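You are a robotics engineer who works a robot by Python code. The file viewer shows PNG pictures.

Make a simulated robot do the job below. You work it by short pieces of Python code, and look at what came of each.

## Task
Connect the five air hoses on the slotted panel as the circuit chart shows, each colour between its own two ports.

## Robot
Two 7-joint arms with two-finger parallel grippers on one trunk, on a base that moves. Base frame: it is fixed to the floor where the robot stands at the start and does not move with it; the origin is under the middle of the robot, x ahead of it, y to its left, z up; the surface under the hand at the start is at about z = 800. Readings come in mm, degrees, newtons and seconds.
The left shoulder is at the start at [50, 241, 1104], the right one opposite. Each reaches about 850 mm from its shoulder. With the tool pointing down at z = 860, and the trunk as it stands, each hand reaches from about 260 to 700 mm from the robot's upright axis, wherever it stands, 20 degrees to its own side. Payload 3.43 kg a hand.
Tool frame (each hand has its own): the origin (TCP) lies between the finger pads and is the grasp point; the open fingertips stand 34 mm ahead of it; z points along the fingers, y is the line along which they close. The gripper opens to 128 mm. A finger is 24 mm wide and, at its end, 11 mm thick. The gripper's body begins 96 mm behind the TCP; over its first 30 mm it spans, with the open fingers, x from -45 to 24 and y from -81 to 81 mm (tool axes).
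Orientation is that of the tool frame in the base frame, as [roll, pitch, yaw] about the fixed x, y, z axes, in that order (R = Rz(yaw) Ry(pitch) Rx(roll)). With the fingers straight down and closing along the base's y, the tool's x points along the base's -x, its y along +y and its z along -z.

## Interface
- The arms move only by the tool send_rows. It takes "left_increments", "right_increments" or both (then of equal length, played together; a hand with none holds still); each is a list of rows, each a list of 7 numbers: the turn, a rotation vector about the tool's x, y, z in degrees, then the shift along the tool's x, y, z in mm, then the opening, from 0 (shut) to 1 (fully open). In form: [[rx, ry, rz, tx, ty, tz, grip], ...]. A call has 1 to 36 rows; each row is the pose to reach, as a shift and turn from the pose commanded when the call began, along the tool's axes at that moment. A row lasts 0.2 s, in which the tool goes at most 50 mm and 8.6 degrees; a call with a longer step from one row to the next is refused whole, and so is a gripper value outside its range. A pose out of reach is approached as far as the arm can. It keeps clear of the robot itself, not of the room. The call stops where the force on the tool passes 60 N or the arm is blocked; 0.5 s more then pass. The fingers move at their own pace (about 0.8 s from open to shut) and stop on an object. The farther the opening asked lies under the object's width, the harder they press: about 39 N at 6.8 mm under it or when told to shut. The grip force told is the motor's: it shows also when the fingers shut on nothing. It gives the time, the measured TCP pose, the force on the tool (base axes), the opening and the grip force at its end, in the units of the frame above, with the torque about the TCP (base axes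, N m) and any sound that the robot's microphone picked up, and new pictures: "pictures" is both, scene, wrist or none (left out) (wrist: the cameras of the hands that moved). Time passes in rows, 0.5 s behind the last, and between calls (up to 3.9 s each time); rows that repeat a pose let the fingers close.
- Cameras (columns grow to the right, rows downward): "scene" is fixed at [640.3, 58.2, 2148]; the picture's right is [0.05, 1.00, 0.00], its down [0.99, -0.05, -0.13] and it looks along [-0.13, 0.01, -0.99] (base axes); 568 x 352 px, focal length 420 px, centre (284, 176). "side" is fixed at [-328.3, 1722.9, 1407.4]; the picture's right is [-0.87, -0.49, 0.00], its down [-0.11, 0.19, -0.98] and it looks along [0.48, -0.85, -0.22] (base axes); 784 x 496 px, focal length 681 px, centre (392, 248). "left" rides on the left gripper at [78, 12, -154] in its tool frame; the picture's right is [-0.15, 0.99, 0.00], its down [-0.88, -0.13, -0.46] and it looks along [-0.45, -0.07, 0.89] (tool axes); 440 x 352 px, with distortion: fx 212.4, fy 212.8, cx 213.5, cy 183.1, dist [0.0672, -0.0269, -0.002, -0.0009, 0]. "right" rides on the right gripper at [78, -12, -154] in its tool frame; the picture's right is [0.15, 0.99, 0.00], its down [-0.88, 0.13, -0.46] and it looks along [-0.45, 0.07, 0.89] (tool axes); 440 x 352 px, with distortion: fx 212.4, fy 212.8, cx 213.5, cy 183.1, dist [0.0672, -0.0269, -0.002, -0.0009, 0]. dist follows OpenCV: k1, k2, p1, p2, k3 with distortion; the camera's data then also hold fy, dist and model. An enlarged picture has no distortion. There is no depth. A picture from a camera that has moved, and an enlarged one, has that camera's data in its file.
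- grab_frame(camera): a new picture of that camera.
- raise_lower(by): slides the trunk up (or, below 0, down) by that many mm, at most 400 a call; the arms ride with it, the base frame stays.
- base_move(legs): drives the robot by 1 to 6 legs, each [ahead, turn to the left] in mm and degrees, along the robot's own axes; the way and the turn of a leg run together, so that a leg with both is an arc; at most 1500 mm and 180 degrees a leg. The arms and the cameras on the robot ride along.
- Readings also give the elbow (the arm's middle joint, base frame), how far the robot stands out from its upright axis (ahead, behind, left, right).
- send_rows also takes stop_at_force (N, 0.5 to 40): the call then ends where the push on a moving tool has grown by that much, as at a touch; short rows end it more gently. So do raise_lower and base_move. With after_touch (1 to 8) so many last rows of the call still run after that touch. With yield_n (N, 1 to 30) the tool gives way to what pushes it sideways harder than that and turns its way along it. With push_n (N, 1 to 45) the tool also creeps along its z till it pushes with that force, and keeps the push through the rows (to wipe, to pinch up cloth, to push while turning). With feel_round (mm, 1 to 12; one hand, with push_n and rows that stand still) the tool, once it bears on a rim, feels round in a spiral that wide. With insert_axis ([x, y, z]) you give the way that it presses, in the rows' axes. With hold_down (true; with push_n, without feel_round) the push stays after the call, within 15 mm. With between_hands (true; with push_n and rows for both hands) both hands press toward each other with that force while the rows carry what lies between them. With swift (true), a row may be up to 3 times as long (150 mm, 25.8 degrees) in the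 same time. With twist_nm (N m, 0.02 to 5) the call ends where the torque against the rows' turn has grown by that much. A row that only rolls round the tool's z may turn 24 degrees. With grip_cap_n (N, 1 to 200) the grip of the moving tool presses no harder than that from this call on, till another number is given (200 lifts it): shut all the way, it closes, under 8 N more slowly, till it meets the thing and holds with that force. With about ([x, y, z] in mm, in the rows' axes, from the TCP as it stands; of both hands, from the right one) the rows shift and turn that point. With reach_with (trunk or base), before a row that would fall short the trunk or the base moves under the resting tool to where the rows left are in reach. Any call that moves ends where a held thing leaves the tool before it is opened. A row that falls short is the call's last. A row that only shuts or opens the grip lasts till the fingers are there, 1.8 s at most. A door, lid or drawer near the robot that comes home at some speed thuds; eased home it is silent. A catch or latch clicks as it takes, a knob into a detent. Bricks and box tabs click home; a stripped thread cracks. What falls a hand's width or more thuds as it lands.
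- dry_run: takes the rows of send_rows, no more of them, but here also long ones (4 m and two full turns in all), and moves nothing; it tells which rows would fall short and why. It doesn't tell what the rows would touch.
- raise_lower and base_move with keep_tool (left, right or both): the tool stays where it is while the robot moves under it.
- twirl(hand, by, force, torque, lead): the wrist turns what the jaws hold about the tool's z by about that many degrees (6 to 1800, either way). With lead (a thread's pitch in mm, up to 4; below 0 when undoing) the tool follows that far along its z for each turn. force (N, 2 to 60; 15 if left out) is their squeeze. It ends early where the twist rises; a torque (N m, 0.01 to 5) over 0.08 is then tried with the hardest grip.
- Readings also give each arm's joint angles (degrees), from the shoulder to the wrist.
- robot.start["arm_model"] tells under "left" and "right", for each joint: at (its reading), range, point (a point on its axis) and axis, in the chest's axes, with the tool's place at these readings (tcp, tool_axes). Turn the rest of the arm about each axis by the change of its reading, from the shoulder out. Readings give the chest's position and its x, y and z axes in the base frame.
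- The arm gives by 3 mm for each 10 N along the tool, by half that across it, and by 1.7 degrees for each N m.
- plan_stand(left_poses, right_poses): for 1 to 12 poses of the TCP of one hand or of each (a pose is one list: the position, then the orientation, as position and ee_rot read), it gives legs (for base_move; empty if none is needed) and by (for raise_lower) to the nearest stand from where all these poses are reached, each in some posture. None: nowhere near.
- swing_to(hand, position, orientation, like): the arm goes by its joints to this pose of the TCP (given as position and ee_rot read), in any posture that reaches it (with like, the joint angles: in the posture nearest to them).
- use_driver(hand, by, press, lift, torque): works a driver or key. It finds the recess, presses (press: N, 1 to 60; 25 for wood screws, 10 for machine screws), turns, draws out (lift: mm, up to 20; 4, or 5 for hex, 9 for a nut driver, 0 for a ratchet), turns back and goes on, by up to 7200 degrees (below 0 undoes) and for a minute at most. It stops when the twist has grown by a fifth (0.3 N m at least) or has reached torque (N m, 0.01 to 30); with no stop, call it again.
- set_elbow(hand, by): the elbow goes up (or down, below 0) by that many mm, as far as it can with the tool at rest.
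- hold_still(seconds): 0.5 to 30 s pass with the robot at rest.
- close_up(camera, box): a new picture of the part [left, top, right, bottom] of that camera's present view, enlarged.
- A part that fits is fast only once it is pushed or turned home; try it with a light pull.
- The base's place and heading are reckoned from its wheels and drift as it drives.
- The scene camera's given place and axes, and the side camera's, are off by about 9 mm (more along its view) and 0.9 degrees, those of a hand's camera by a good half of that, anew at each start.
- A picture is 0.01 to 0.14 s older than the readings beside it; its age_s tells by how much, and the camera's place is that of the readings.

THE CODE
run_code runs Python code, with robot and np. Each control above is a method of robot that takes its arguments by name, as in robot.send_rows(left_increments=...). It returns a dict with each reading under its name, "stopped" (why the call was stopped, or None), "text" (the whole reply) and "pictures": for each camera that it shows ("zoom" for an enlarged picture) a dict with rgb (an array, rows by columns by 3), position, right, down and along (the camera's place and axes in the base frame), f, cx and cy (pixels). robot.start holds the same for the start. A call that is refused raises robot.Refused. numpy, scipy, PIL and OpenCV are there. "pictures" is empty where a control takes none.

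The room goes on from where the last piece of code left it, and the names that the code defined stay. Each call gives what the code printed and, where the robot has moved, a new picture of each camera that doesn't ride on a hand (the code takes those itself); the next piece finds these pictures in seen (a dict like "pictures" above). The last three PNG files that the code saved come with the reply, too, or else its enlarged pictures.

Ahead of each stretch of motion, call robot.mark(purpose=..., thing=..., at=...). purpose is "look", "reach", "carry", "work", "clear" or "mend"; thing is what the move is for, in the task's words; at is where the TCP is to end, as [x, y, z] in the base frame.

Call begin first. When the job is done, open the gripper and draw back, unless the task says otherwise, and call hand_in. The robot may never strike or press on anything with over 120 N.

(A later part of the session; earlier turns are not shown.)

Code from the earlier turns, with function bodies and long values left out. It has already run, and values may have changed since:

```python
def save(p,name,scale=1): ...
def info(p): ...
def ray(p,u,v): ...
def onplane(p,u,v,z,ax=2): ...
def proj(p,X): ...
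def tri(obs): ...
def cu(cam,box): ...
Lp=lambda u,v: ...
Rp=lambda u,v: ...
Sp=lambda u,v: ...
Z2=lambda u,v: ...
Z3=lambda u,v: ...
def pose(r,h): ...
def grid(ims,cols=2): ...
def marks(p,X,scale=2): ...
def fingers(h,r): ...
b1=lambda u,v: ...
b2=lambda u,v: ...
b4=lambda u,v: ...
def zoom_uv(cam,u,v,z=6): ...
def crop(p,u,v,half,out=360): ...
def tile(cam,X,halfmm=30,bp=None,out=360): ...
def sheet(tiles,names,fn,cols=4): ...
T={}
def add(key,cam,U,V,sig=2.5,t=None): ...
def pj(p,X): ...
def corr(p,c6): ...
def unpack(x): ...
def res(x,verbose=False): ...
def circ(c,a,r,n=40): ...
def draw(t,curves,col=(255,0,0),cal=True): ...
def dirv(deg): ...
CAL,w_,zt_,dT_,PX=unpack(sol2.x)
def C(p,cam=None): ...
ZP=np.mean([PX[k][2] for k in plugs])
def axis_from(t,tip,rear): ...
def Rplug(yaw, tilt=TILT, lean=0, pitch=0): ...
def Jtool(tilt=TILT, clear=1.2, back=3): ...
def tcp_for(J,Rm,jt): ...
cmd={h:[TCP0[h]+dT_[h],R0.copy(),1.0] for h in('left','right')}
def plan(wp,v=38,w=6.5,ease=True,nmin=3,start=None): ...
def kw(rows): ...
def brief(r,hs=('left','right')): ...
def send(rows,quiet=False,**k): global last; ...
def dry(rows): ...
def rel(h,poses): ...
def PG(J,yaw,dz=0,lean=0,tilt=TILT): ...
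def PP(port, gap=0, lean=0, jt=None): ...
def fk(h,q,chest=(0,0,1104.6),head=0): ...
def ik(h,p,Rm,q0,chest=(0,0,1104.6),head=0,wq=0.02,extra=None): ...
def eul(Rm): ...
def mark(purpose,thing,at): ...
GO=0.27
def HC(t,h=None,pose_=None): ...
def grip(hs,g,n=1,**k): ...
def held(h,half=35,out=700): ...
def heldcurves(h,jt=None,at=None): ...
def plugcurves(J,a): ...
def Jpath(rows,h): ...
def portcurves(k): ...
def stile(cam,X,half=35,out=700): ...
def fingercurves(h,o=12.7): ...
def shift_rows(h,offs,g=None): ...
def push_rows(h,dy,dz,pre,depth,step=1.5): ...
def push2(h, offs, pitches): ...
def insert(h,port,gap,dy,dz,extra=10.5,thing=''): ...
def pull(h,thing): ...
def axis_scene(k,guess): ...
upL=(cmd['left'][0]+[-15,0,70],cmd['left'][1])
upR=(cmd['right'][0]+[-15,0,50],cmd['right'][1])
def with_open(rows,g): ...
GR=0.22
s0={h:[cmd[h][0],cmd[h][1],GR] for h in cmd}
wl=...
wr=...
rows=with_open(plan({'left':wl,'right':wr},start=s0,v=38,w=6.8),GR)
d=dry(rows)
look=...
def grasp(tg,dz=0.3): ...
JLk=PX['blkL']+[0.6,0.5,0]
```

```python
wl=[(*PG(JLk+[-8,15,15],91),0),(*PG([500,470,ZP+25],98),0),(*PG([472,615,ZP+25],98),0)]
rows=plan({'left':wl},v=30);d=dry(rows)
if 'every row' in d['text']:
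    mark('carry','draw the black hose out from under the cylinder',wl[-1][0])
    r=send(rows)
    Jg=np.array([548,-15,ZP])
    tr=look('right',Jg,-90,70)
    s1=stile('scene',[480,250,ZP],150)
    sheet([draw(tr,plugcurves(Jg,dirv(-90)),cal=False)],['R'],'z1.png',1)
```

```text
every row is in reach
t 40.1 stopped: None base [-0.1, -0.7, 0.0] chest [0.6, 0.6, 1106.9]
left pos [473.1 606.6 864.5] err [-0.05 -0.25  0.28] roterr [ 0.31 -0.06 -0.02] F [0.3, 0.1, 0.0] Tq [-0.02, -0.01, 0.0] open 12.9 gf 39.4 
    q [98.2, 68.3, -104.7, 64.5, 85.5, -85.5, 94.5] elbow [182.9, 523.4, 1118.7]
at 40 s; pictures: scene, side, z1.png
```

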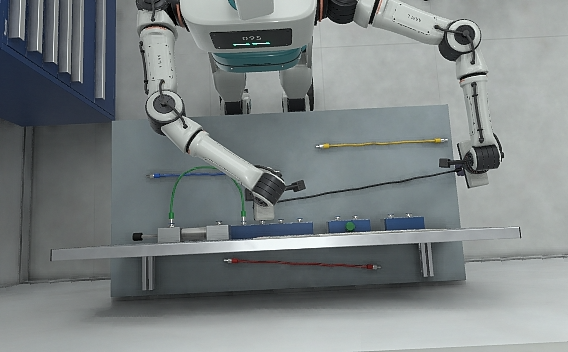

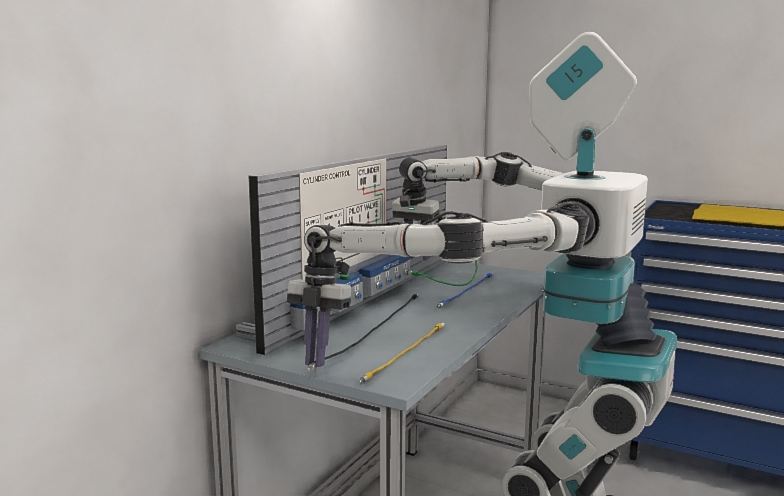

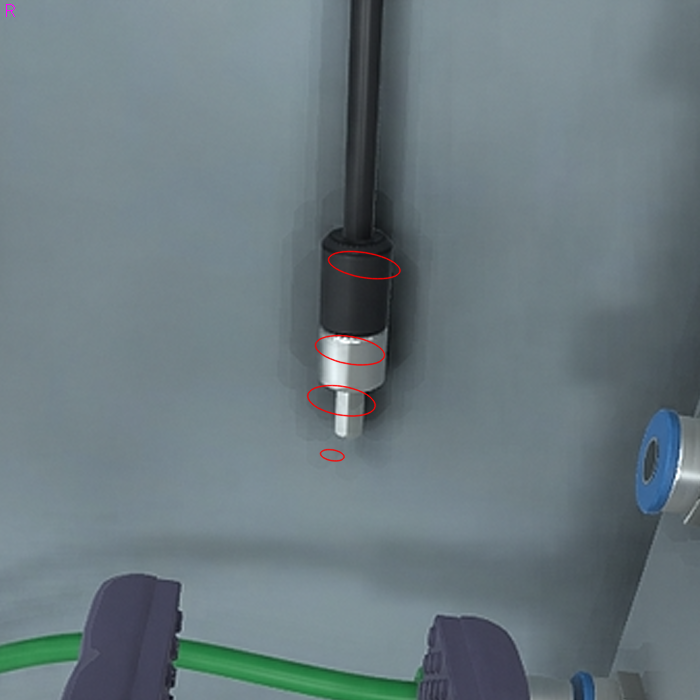

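```python
def meas(t,J,tip,rear):
    a=onplane(t,*tip,ZP)-onplane(t,*rear,ZP);Jw=onplane(t,*J,ZP);yaw=np.degrees(np.arctan2(a[1],a[0]))
    print('J',Jw,'yaw',round(yaw,1),'len',round(np.linalg.norm(a),1));return Jw,yaw
JRk,yk=meas(tr,(353,327),(348,432),(358,241))
mark('reach','right plug of the black hose',PG(JRk,yk)[0])
rows=plan({'right':[(*PG(JRk,yk,50),GO),(*PG(JRk,yk,14),GO)]},v=28);d=dry(rows)
if 'every row' in d['text']:
    r=send(rows)
    r=grasp({'right':(JRk,yk)},0.6)
```

```text
J [547.83 -10.17 809.54] yaw -83.7 len 39.9
every row is in reach
t 41.8 stopped: None base [-0.1, -0.7, 0.0] chest [0.6, 0.6, 1106.9]
right pos [548.   -3.2 852.7] err [ 1.07 -1.21 -0.52] roterr [0.1  0.01 0.01] F [0.0, -0.2, 0.7] Tq [-0.02, -0.02, -0.01] open 33.9 gf 0.0 
    q [93.9, -5.0, -103.2, 51.2, -85.0, 89.5, -40.8] elbow [359.1, -192.9, 1123.0]
t 43.1 stopped: None base [-0.1, -0.7, 0.0] chest [0.7, 0.6, 1106.9]
right pos [546.8  -4.  838.6] err [-0.13 -2.01 -1.22] roterr [0.1  0.01 0.01] F [-0.2, -1.2, -0.1] Tq [0.0, 0.01, 0.02] open 33.9 gf 0.0 
    q [92.5, -5.2, -103.8, 50.9, -85.6, 88.3, -40.6] elbow [358.2, -191.8, 1118.5]
t 43.9 stopped: None base [-0.1, -0.7, 0.0] chest [0.6, 0.6, 1106.9]
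right pos [546.7  -3.9 838.5] err [-0.23 -1.91 -1.32] roterr [0.1  0.01 0.01] F [-0.1, 0.3, 0.3] Tq [0.0, -0.01, 0.04] open 12.8 gf 39.0 
    q [92.5, -5.2, -103.8, 50.9, -85.7, 88.2, -40.6] elbow [358.2, -191.8, 1118.5]
at 44 s; pictures: scene, side, z1.png
```

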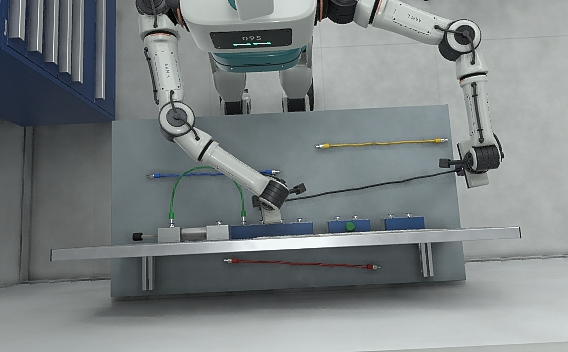

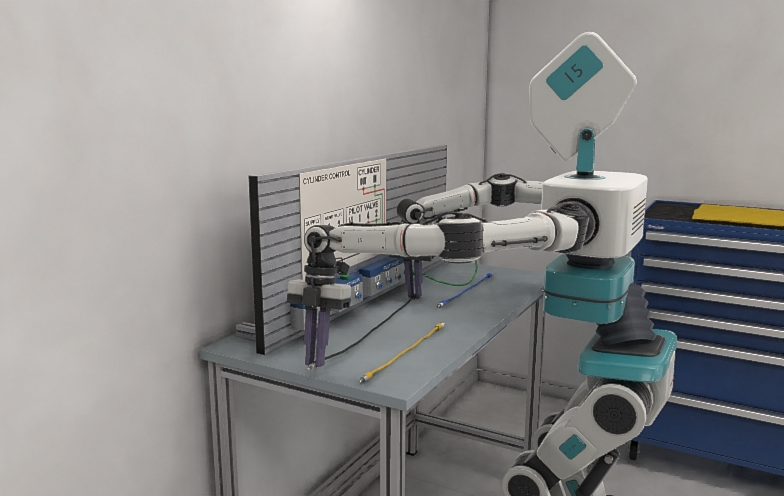

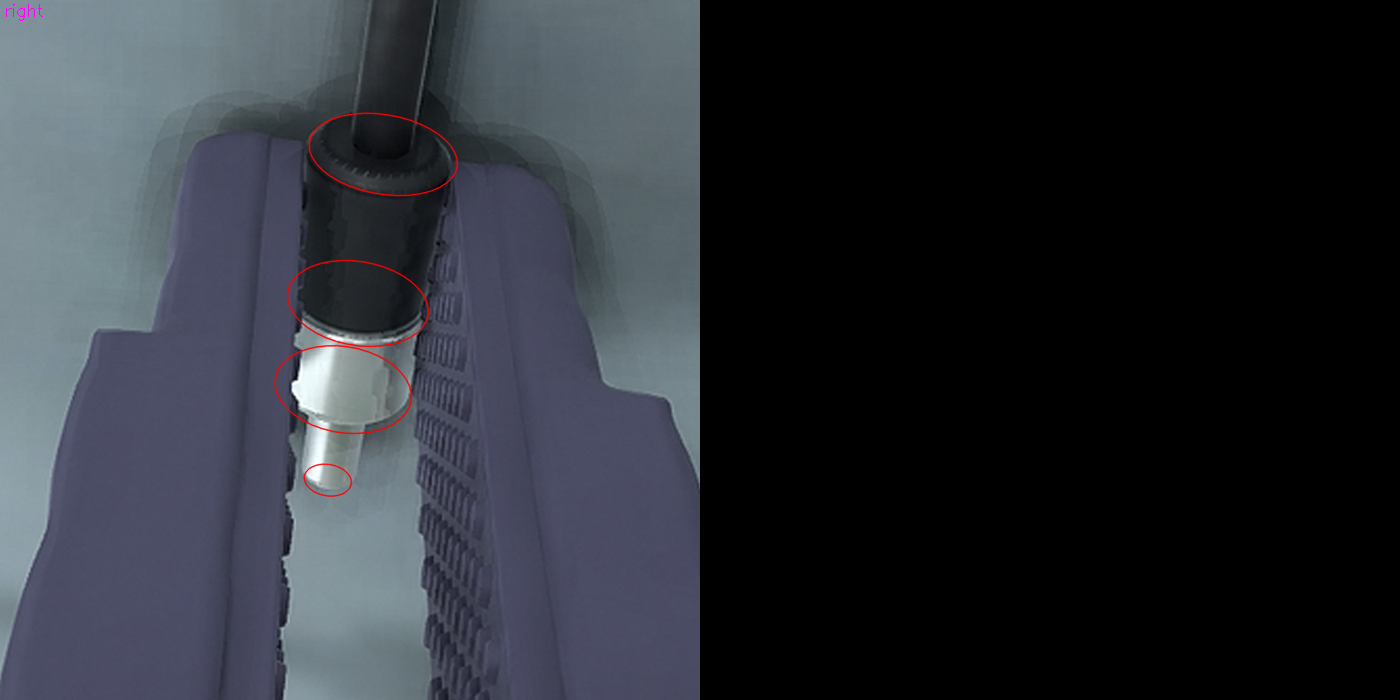

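```python
def PA(port,gap,lean=0,dz=1.5,dy=0):
    p,Rm=PP(port,gap,lean);return p+[0,dy,dz],Rm
wl=[(*PG([480,596,868],80),0),(*PG([520,515,888],40),0),(*PA('A',28),0),(*PA('A',6),0)]
wr=[(*PG([545,-6,852],-70),0),(*PG([538,18,885],-38),0),(*PA('P1',28),0),(*PA('P1',6),0)]
rows=plan({'left':wl,'right':wr},v=34,w=6.2);print(len(rows['left']))
print(np.linalg.norm(Jpath(rows,'left')-Jpath(rows,'right'),axis=1).round(0))
d=dry(rows)
def align_view(pairs,fn='z1.png'):
    ts=[]
    for h,k in pairs: ts.append(draw(held(h),heldcurves(h)[3:]+portcurves(k),cal=False))
    for h,k in pairs: ts.append(draw(stile('side',PX[k]-[22,0,0],35),[heldcurves(h)[2],heldcurves(h)[3]]+portcurves(k)[:1],cal=False))
    sheet(ts,[str(p) for p in pairs]*2,fn,2);return ts
if 'every row' in d['text']:
    mark('carry','black hose to supply A and pilot valve 1',PA('A',6)[0])
    r=send(rows)
    ts=align_view([('left','A'),('right','P1')])
```

```text
19
[629. 624. 615. 605. 593. 577. 560. 542. 523. 505. 487. 466. 442. 419. 400. 387. 382. 382. 382.]
every row is in reach
t 48.2 stopped: None base [-0.1, -0.7, 0.0] chest [-0.0, -0.8, 1104.4]
left pos [560.2 430.6 892.4] err [0.96 0.28 0.01] roterr [-0.1   0.2  -0.02] F [0.4, 0.3, -0.2] Tq [0.03, -0.04, 0.0] open 12.9 gf 39.5 
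    q [99.5, 58.6, -100.8, 75.5, 92.7, -79.3, 16.7] elbow [227.3, 495.8, 1129.6]
right pos [560.1  47.5 892.1] err [ 1.08 -0.98 -0.29] roterr [-0.2   0.2  -0.43] F [-0.1, -0.6, 0.0] Tq [0.02, 0.0, -0.02] open 12.8 gf 38.9 
    q [96.7, -3.2, -97.5, 58.5, -89.0, 82.2, -117.8] elbow [356.9, -202.1, 1138.4]
at 48 s; pictures: scene, side, z1.png
```

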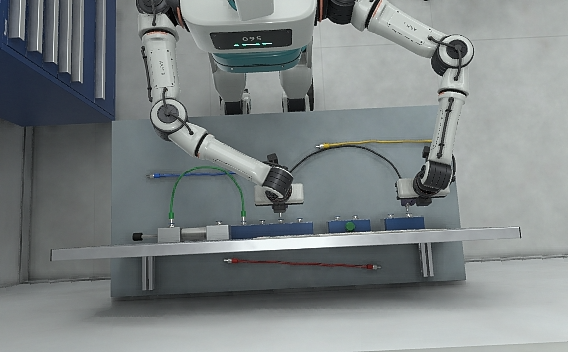

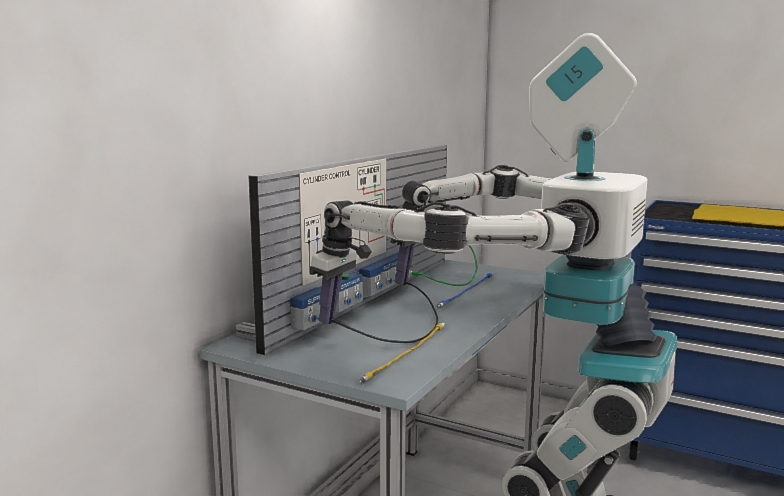

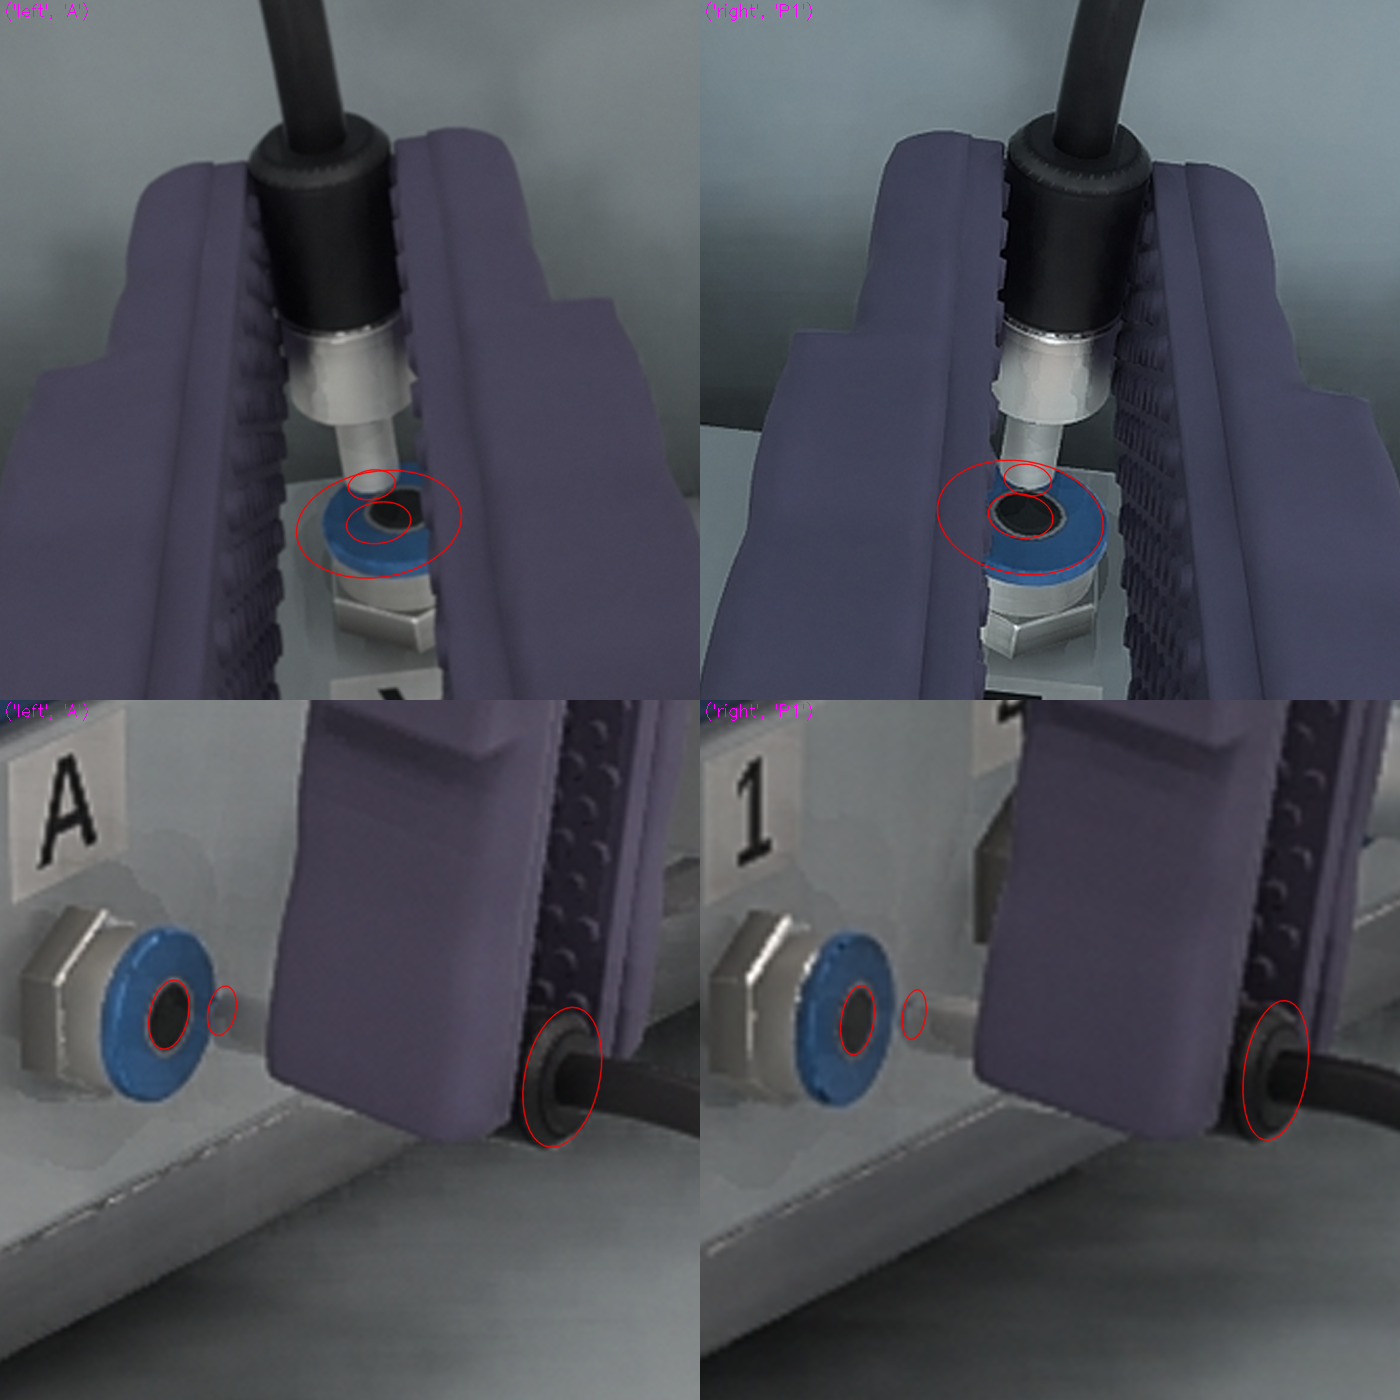

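```python
r1=insert('left','A',5.0,2.8,-0.3,extra=10,thing='push the black plug into supply port A')
if r1.get('heard'): 
    r=pull('left','light pull on the black plug in supply port A')
    r2=insert('right','P1',5.7,0.8,-0.7,extra=10,thing='push the black plug into pilot valve port 1')
    if r2.get('heard'): r=pull('right','light pull on the black plug in pilot valve port 1')
sheet([held('left'),held('right'),stile('scene',PX['A']-[12,0,0],30),stile('scene',PX['P1']-[12,0,0],30)],['L','R','A','P1'],'z1.png',2)
```

```text
t 51.5 stopped: None base [-0.2, -0.7, 0.0] chest [-1.8, 0.4, 1104.6]
left pos [578.1 433.3 891.9] err [-7.86  0.18  0.04] roterr [-0.2   1.7  -0.14] F [-18.9, -1.9, 3.9] Tq [-0.03, 0.52, -0.07] open 12.9 gf 39.2 
    q [99.2, 54.7, -101.9, 68.6, 94.5, -78.5, 13.4] elbow [242.0, 482.3, 1132.0]
heard snap
t 52.5 stopped: None base [0.1, -0.7, 0.0] chest [-0.2, -0.6, 1104.9]
left pos [577.8 433.3 891.8] err [ 4.8   0.18 -0.36] roterr [-0.  -0.4 -0.4] F [5.9, -1.7, -2.4] Tq [-0.07, -0.17, -0.06] open 12.9 gf 38.9 
    q [99.4, 55.6, -101.6, 70.1, 93.8, -78.5, 13.9] elbow [239.3, 486.3, 1132.8]
heard None
t 55.8 stopped: None base [-0.2, -0.7, 0.0] chest [-0.2, 0.2, 1104.3]
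right pos [577.9  47.2 891.7] err [-8.55 -2.08  0.24] roterr [-0.59  1.7   0.19] F [-18.3, -4.0, 1.4] Tq [-0.12, 0.49, -0.18] open 12.8 gf 38.9 
    q [95.8, -6.5, -97.6, 50.0, -88.7, 82.4, -123.6] elbow [355.6, -184.5, 1132.5]
heard snap
t 56.8 stopped: None base [0.1, -0.7, 0.0] chest [1.6, -0.1, 1105.1]
right pos [577.6  46.9 891.5] err [ 4.12 -2.38 -0.26] roterr [ 0.2  -0.8  -0.07] F [9.2, 2.4, -0.5] Tq [0.04, -0.26, 0.05] open 12.8 gf 39.0 
    q [95.9, -5.1, -97.4, 52.7, -89.2, 81.6, -121.9] elbow [356.5, -192.6, 1135.5]
heard None
at 57 s; pictures: scene, side, z1.png
```

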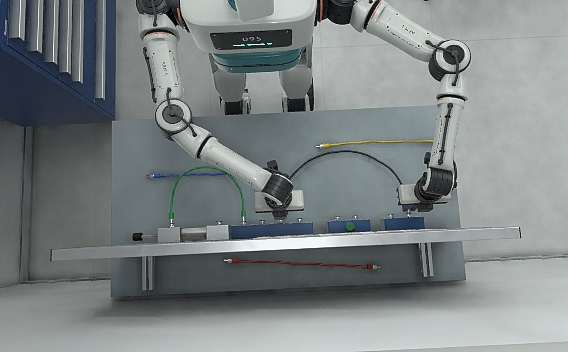

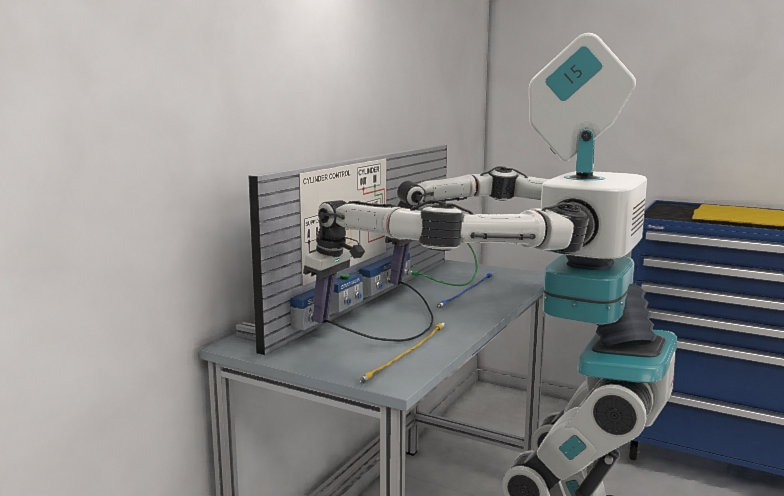

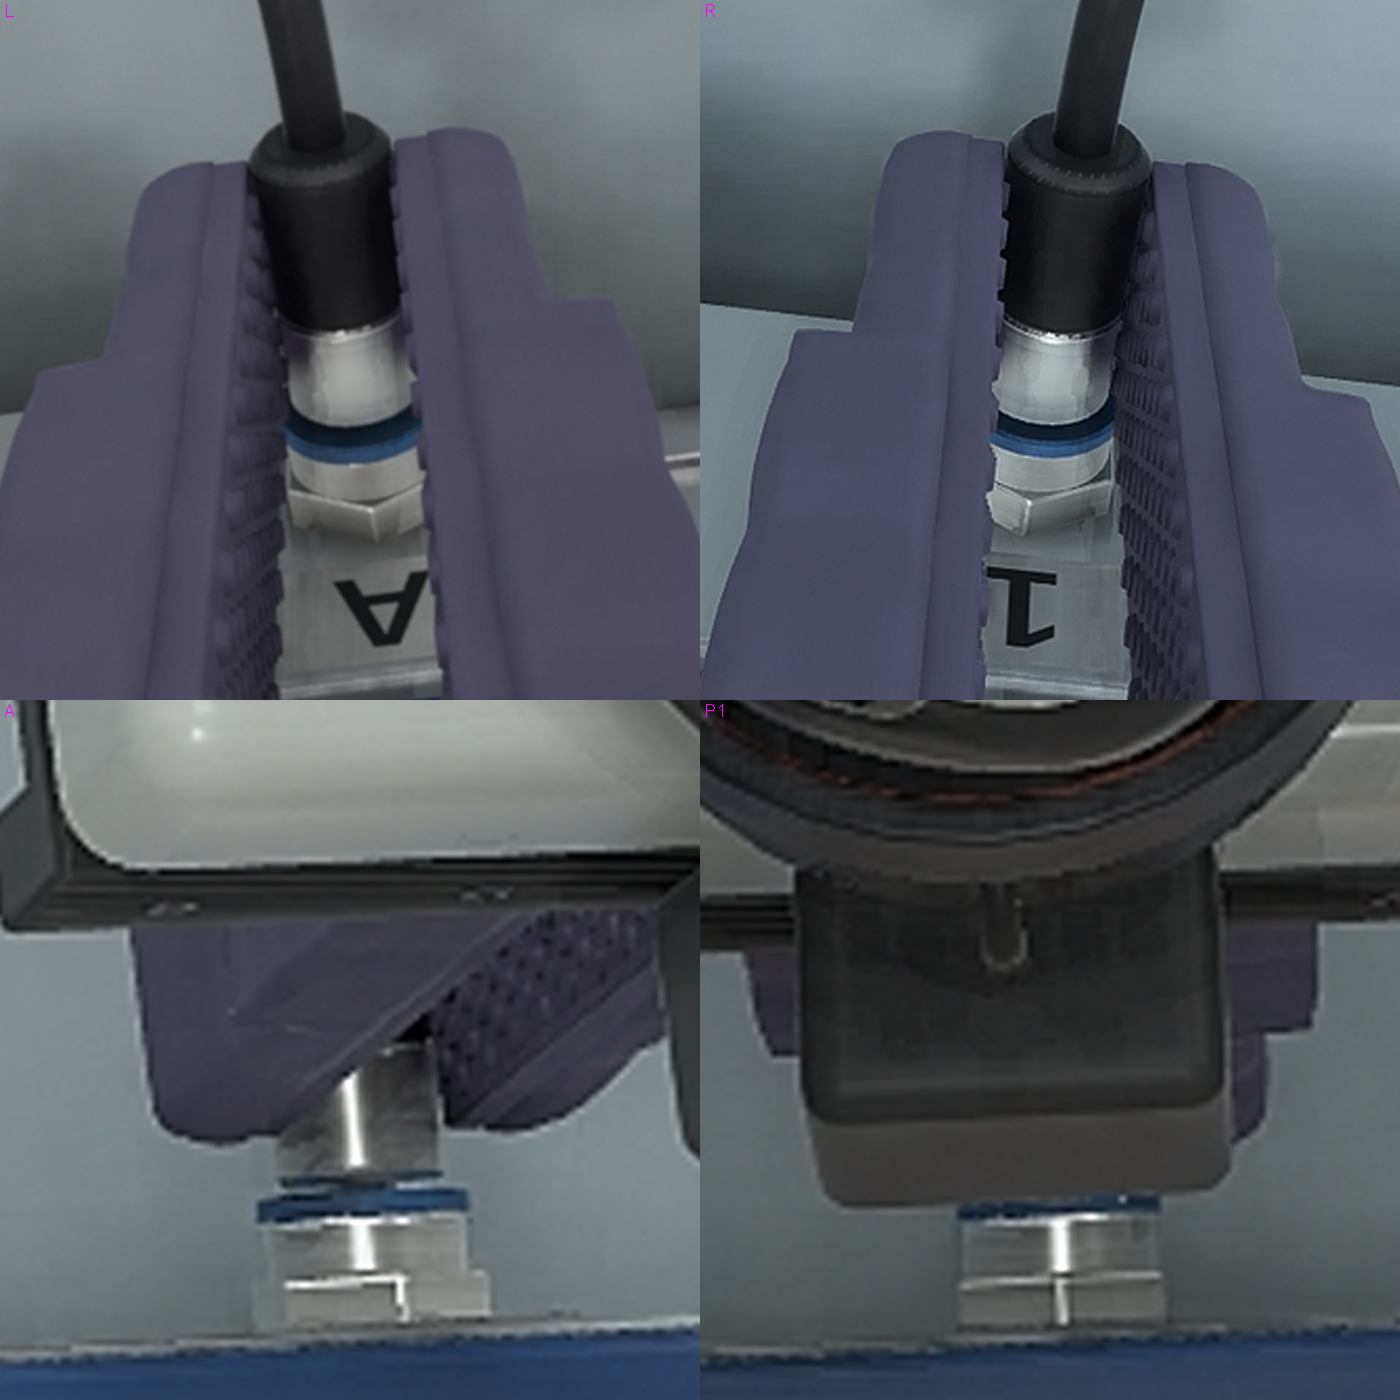

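```python
g1=stile('scene',[470,-170,870],200);g2=stile('side',[470,-170,880],150);g3=stile('scene',[420,300,815],200)
sheet([g1,g2,g3],['scene','side','scene'],'z1.png',2)
print('bluL',axis_from(T['bluL','scene'],(346,896-720),(131,899-720)),axis_from(T['bluL','right'],(1391-1080,944-720),(1194-1080,913-720)))
print('bluR',axis_from(T['bluR','right'],(1100-1080,874-720),(1313-1080,906-720)))
```

```text
bluL (np.float64(87.92504998681962), np.float64(42.38848758738882)) (np.float64(88.75181768957806), np.float64(41.381091333830085))
bluR (np.float64(-90.84877646757226), np.float64(41.48763107016169))
at 57 s; pictures: z1.png
```

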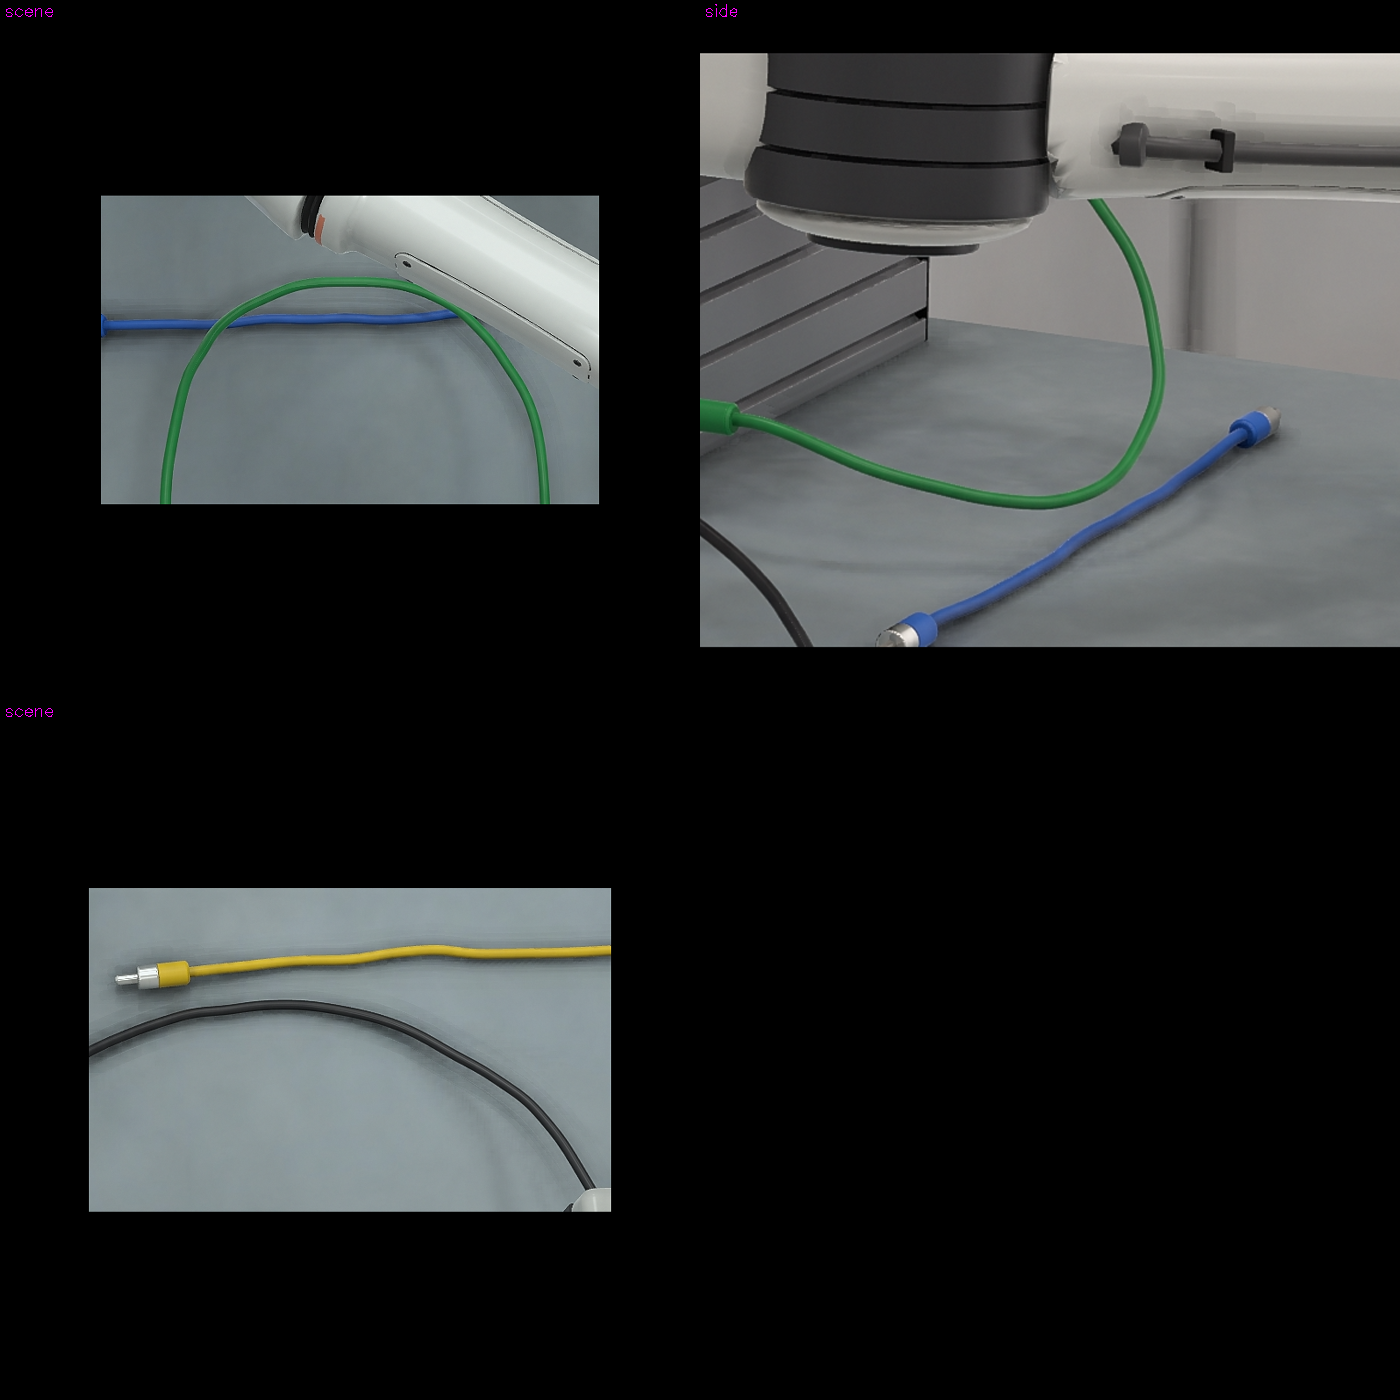

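```python
sc_pts=[(545,495),(537,405),(505,355),(460,310),(400,287),(340,282),(290,287),(240,310),(200,350),(178,410),(166,495)]
sd_pts=np.array([(740,415),(800,437),(860,466),(920,484),(980,497),(1040,504),(1090,493),(1125,463),(1150,415),(1159,365),(1152,305),(1130,250),(1097,200)])-[700,0]
sd_d=np.array([np.interp(np.linspace(0,12,240),np.arange(13),sd_pts[:,i]) for i in(0,1)]).T
for uv in sc_pts:
    zs=np.arange(810,985,1.0);X=np.array([onplane(g1,*uv,z) for z in zs]);pr=proj(g2,X)
    dd=np.linalg.norm(pr[:,None]-sd_d[None],axis=2).min(1);i=dd.argmin();print(X[i].round(0),dd[i].round(1))
print('black apex',onplane(g3,285,1004-700,806),'yelR',onplane(g3,159,975-700,ZP))
upL=(cmd['left'][0]+[-6,0,45],cmd['left'][1]);upR=(cmd['right'][0]+[-6,0,45],cmd['right'][1])
JLb,JRb=PX['bluL'],PX['bluR']
seqL=[upL,PG([490,250,920],45),PG(JLb,88,60),PG(JLb,88),PG(JLb+[-40,0,12],88),PG([400,130,890],70),PG([470,300,905],35),PA('B',28),PA('B',-22),PA('B',-22)]
seqR=[upR,PG([440,-80,1000],-45),PG(JRb,-91,90),PG(JRb,-91),PG(JRb+[-45,5,12],-88),PG([385,-200,885],-70),PG([440,40,905],-40,lean=15),PG([510,170,890],-15,lean=35),PG([510,170,890],-15,lean=35),PA('S1',28,46)]
r=dry({'left':rel('left',seqL),'right':rel('right',seqR)})
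```

```text
[558. -62. 862.] 1.4
[504. -67. 847.] 0.8
[473. -85. 837.] 0.6
[ 444. -112.  831.] 1.0
[ 430. -146.  837.] 0.6
[ 443. -160.  946.] 1.0
[ 434. -201.  884.] 0.4
[ 447. -228.  890.] 0.2
[ 460. -265.  833.] 0.3
[ 493. -285.  810.] 33.5
[ 543. -293.  810.] 79.2
black apex [389.69 266.16 806.  ] yelR [369.69 194.31 809.54]
every row is in reach
at 57 s; pictures: scene, side
```

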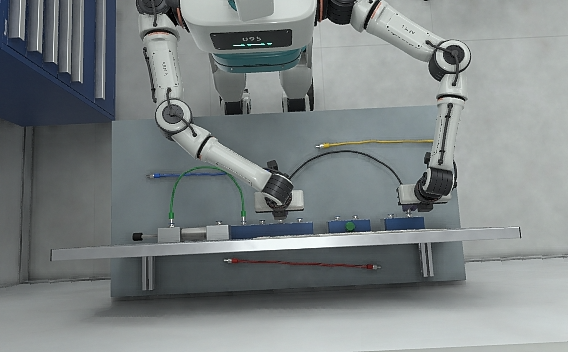

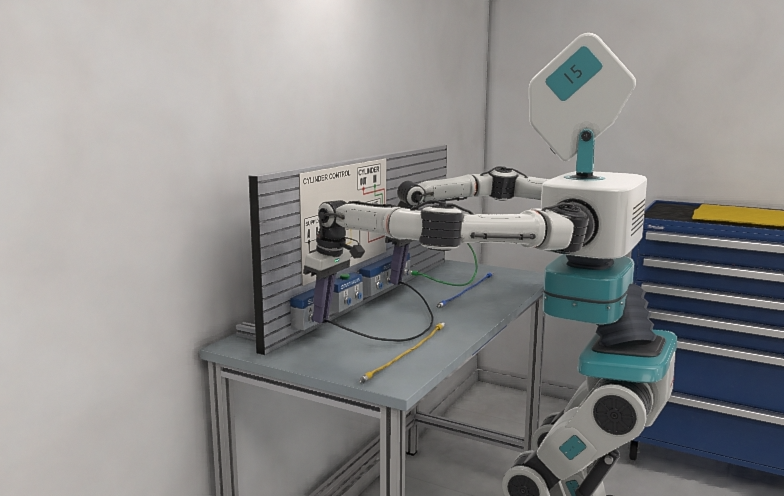

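```python
s0={h:[cmd[h][0],cmd[h][1],GR] for h in cmd}
wl=[(cmd['left'][0]+[-6,0,40],cmd['left'][1],GR),(*PG([490,270,925],35),GO),(*PG([450,70,895],78),GO),(*PG(JLb,88.3,20),GO)]
wr=[(cmd['right'][0]+[-8,0,45],cmd['right'][1],GR),(*PG([435,-110,965],-40),GO),(*PG([425,-330,925],-84),GO),(*PG(JRb,-90.8,20),GO)]
rows=plan({'left':wl,'right':wr},start=s0,v=38,w=6.8);print(len(rows['left']));print(Jpath(rows,'right').round(0).tolist())
d=dry(rows)
if 'every row' in d['text']:
    mark('clear','black hose',wl[0][0])
    r=grip(('left','right'),GR,quiet=True)
    mark('reach','both plugs of the blue hose',PG(JLb,88)[0])
    r=send(rows)
    tl=look('left',JLb,88.3);tr=look('right',JRb,-90.8)
    sheet([draw(tl,plugcurves(JLb,dirv(88.3)),cal=False),draw(tr,plugcurves(JRb,dirv(-90.8)),cal=False)],['L','R'],'z1.png',2)
```

```text
20
[[580.0, 49.0, 873.0], [576.0, 49.0, 899.0], [565.0, 46.0, 917.0], [544.0, 32.0, 932.0], [516.0, 8.0, 944.0], [486.0, -22.0, 953.0], [459.0, -55.0, 960.0], [441.0, -88.0, 964.0], [435.0, -117.0, 965.0], [433.0, -150.0, 964.0], [431.0, -187.0, 961.0], [429.0, -226.0, 956.0], [428.0, -263.0, 950.0], [426.0, -295.0, 942.0], [425.0, -319.0, 933.0], [425.0, -332.0, 922.0], [428.0, -340.0, 895.0], [434.0, -345.0, 861.0], [438.0, -347.0, 838.0], [439.0, -347.0, 830.0]]
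every row is in reach
t 62.7 stopped: None base [-0.1, -0.7, 0.0] chest [0.4, -0.3, 1101.4]
left pos [446.2  17.4 858.7] err [ 1.04 -0.28 -0.58] roterr [ 0.29 -0.21 -0.04] F [-0.2, -0.5, 0.3] Tq [0.0, -0.02, -0.01] open 33.7 gf 0.0 
    q [99.8, 6.5, -104.3, 85.5, 98.2, -87.7, 165.4] elbow [357.9, 257.7, 1150.4]
right pos [ 440.6 -338.4  857.5] err [ 0.99  0.3  -1.71] roterr [-0.1   0.2   0.17] F [0.5, -0.4, 0.7] Tq [-0.01, -0.02, -0.01] open 33.9 gf 0.1 
    q [102.8, 59.2, -108.4, 106.8, -92.5, 88.6, -42.5] elbow [221.7, -498.5, 1133.1]
at 63 s; pictures: scene, side, z1.png
```

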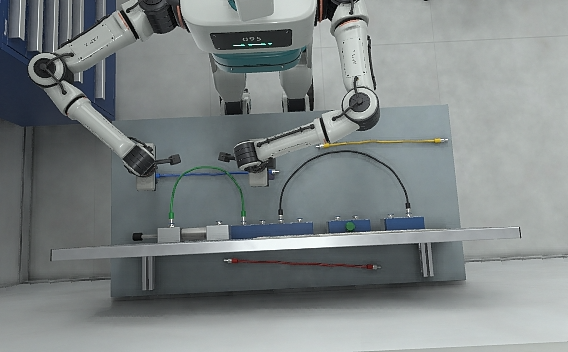

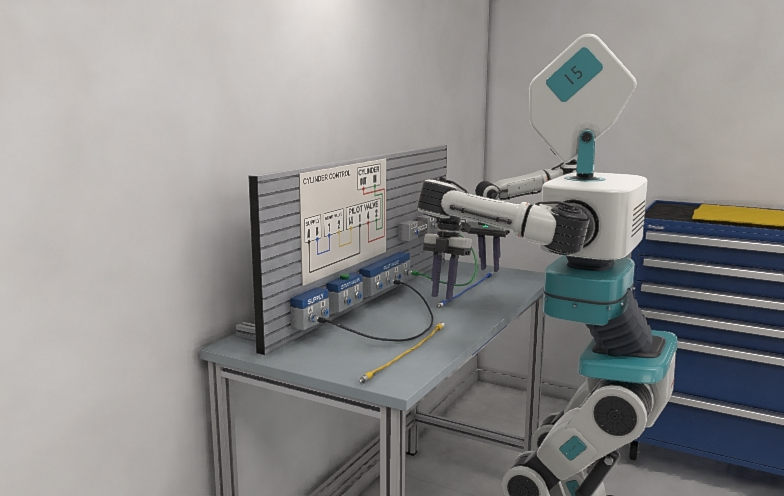

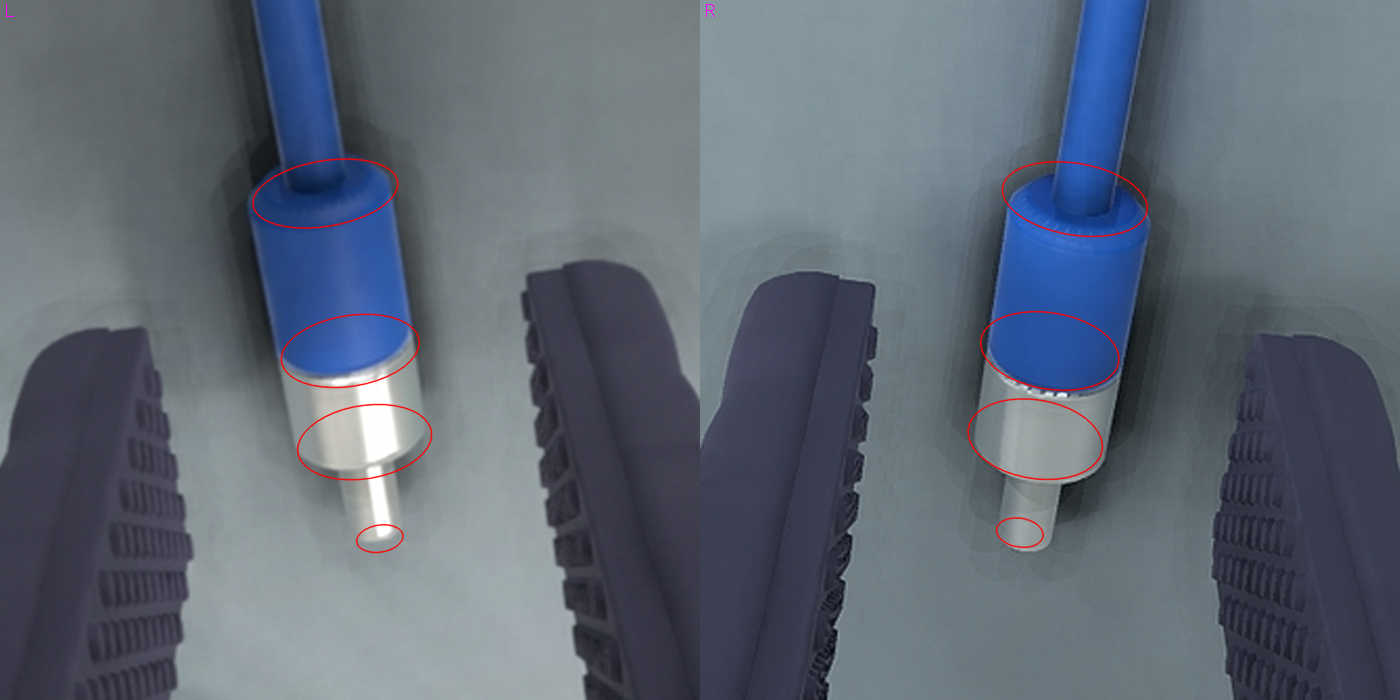

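```python
JLb=PX['bluL']+[0.2,-0.2,0];JRb=PX['bluR']+[0.4,-0.3,0]
r=grasp({'left':(JLb,88.3),'right':(JRb,-90.3)},0.6)
LEAN=47
wl=[(*PG(JLb+[-42,0,9],87),0),(*PG([398,110,875],74),0),(*PG([455,290,908],42),0),(*PA('B',32,dy=2,dz=8),0),(*PA('B',6,dy=2.2),0)]
wr=[(*PG(JRb+[-48,6,9],-89),0),(*PG([385,-235,872],-76),0),(*PG([435,20,912],-45,lean=14),0),(*PG([535,235,880],-6,lean=42),0),(*PA('S1',6,LEAN,dz=1.2),0)]
rows=plan({'left':wl,'right':wr},v=38,w=6.5);print(len(rows['left']))
print(np.linalg.norm(Jpath(rows,'left')-Jpath(rows,'right'),axis=1).round(0));print(Jpath(rows,'right').round(0).tolist())
d=dry(rows)
```

```text
t 64.3 stopped: None base [-0.1, -0.7, 0.0] chest [0.4, -0.3, 1101.4]
left pos [444.1  16.3 840.8] err [-1.26 -1.18  0.92] roterr [ 0.29 -0.21 -0.04] F [0.1, -0.1, 0.6] Tq [0.01, 0.0, 0.0] open 33.7 gf 0.1 
    q [97.9, 6.2, -105.4, 85.3, 96.5, -86.2, 165.7] elbow [355.9, 253.4, 1140.9]
right pos [ 439.4 -339.3  840.5] err [-0.53 -0.3   0.69] roterr [ 0.    0.2  -0.33] F [0.3, -0.1, 0.3] Tq [0.02, 0.02, -0.01] open 33.9 gf 0.1 
    q [100.6, 59.2, -109.1, 106.6, -94.2, 86.4, -42.3] elbow [223.5, -497.7, 1128.6]
t 65.1 stopped: None base [-0.1, -0.7, 0.0] chest [0.4, -0.3, 1101.4]
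left pos [444.   16.2 840.7] err [-1.36 -1.28  0.82] roterr [ 0.29 -0.21 -0.04] F [0.3, -0.6, 0.1] Tq [0.02, 0.02, -0.03] open 12.7 gf 38.9 
    q [97.9, 6.2, -105.4, 85.3, 96.5, -86.2, 165.7] elbow [355.9, 253.4, 1140.9]
right pos [ 439.3 -339.3  840.4] err [-0.63 -0.3   0.59] roterr [0.1  0.2  0.27] F [0.4, -0.2, -0.7] Tq [0.0, -0.01, 0.0] open 12.8 gf 39.6 
    q [100.6, 59.2, -109.1, 106.7, -94.4, 86.3, -42.7] elbow [223.5, -497.7, 1128.6]
22
[373. 369. 362. 356. 349. 340. 331. 322. 311. 299. 286. 271. 256. 242. 228. 212. 195. 175. 151. 127. 113. 108.]
[[426.0, -347.0, 811.0], [398.0, -344.0, 816.0], [389.0, -329.0, 828.0], [386.0, -294.0, 848.0], [385.0, -251.0, 867.0], [386.0, -213.0, 877.0], [390.0, -175.0, 886.0], [397.0, -134.0, 894.0], [405.0, -94.0, 901.0], [415.0, -54.0, 907.0], [425.0, -16.0, 910.0], [435.0, 20.0, 912.0], [445.0, 52.0, 911.0], [457.0, 83.0, 909.0], [469.0, 114.0, 906.0], [483.0, 143.0, 901.0], [498.0, 172.0, 895.0], [513.0, 200.0, 889.0], [530.0, 228.0, 882.0], [548.0, 252.0, 873.0], [562.0, 266.0, 865.0], [567.0, 271.0, 862.0]]
every row is in reach
at 65 s; pictures: scene, side, z1.png
```

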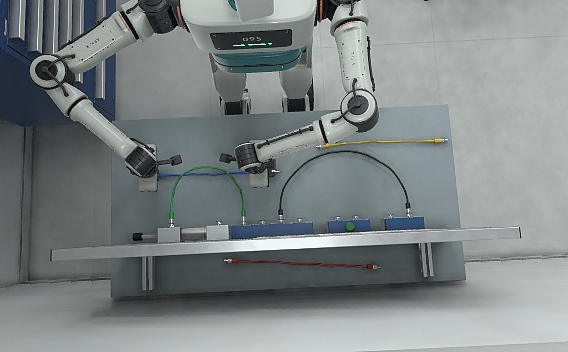

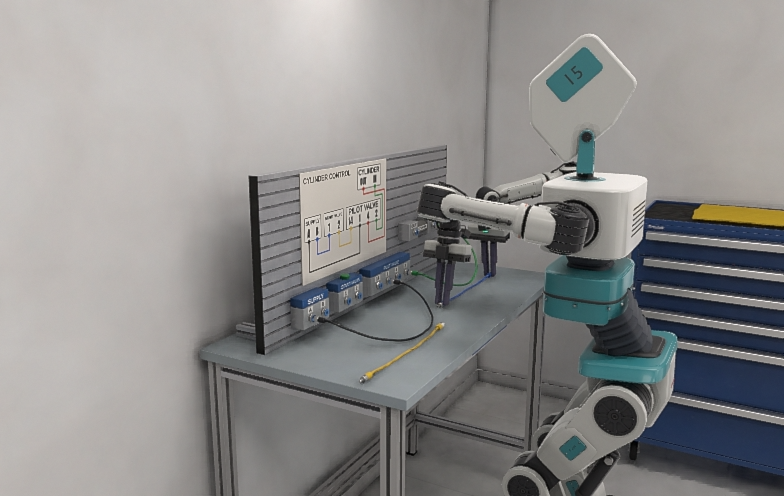

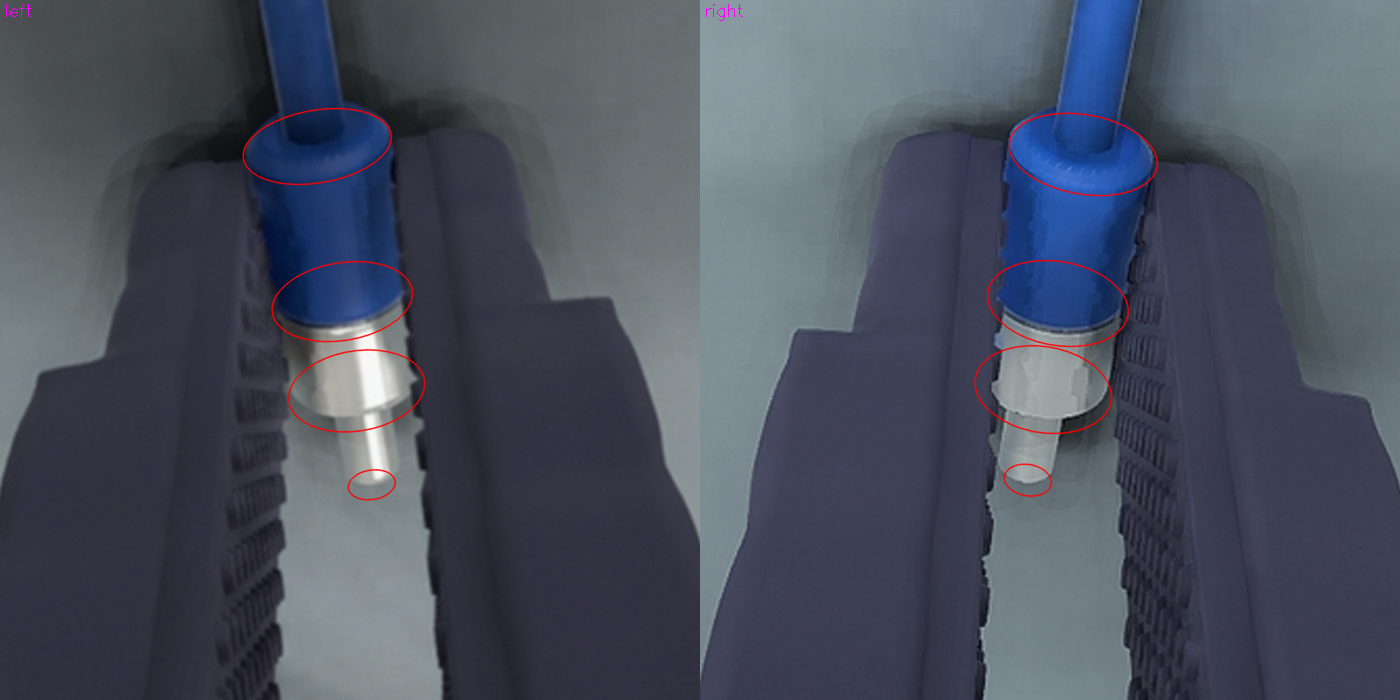

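```python
mark('carry','blue hose to supply B and start valve 1',PA('B',6)[0])
r=send(rows)
ts=align_view([('left','B'),('right','S1')])
sheet([stile('scene',PX['S1']-[12,0,0],30),stile('scene',PX['B']-[12,0,0],30)],['S1','B'],'z2.png',2)
```

```text
t 70.0 stopped: None base [-0.1, -0.7, 0.0] chest [-1.1, -0.9, 1102.9]
left pos [558.3 378.8 893.1] err [-0.91 -0.09  0.72] roterr [ 0.3  -0.2   0.05] F [0.0, 0.2, -1.0] Tq [0.0, 0.01, 0.0] open 12.7 gf 39.0 
    q [101.4, 55.6, -103.2, 81.4, 92.3, -78.2, 25.6] elbow [238.0, 483.8, 1137.6]
right pos [559.4 249.3 882.3] err [ 0.28 -0.26 -0.34] roterr [-0.01  0.2  -0.26] F [-0.7, 0.0, 0.3] Tq [0.01, 0.03, 0.0] open 12.8 gf 38.9 
    q [79.0, -10.1, -83.1, 49.3, -85.3, 44.5, -124.5] elbow [347.6, -166.0, 1048.5]
at 70 s; pictures: scene, side, z1.png, z2.png
```

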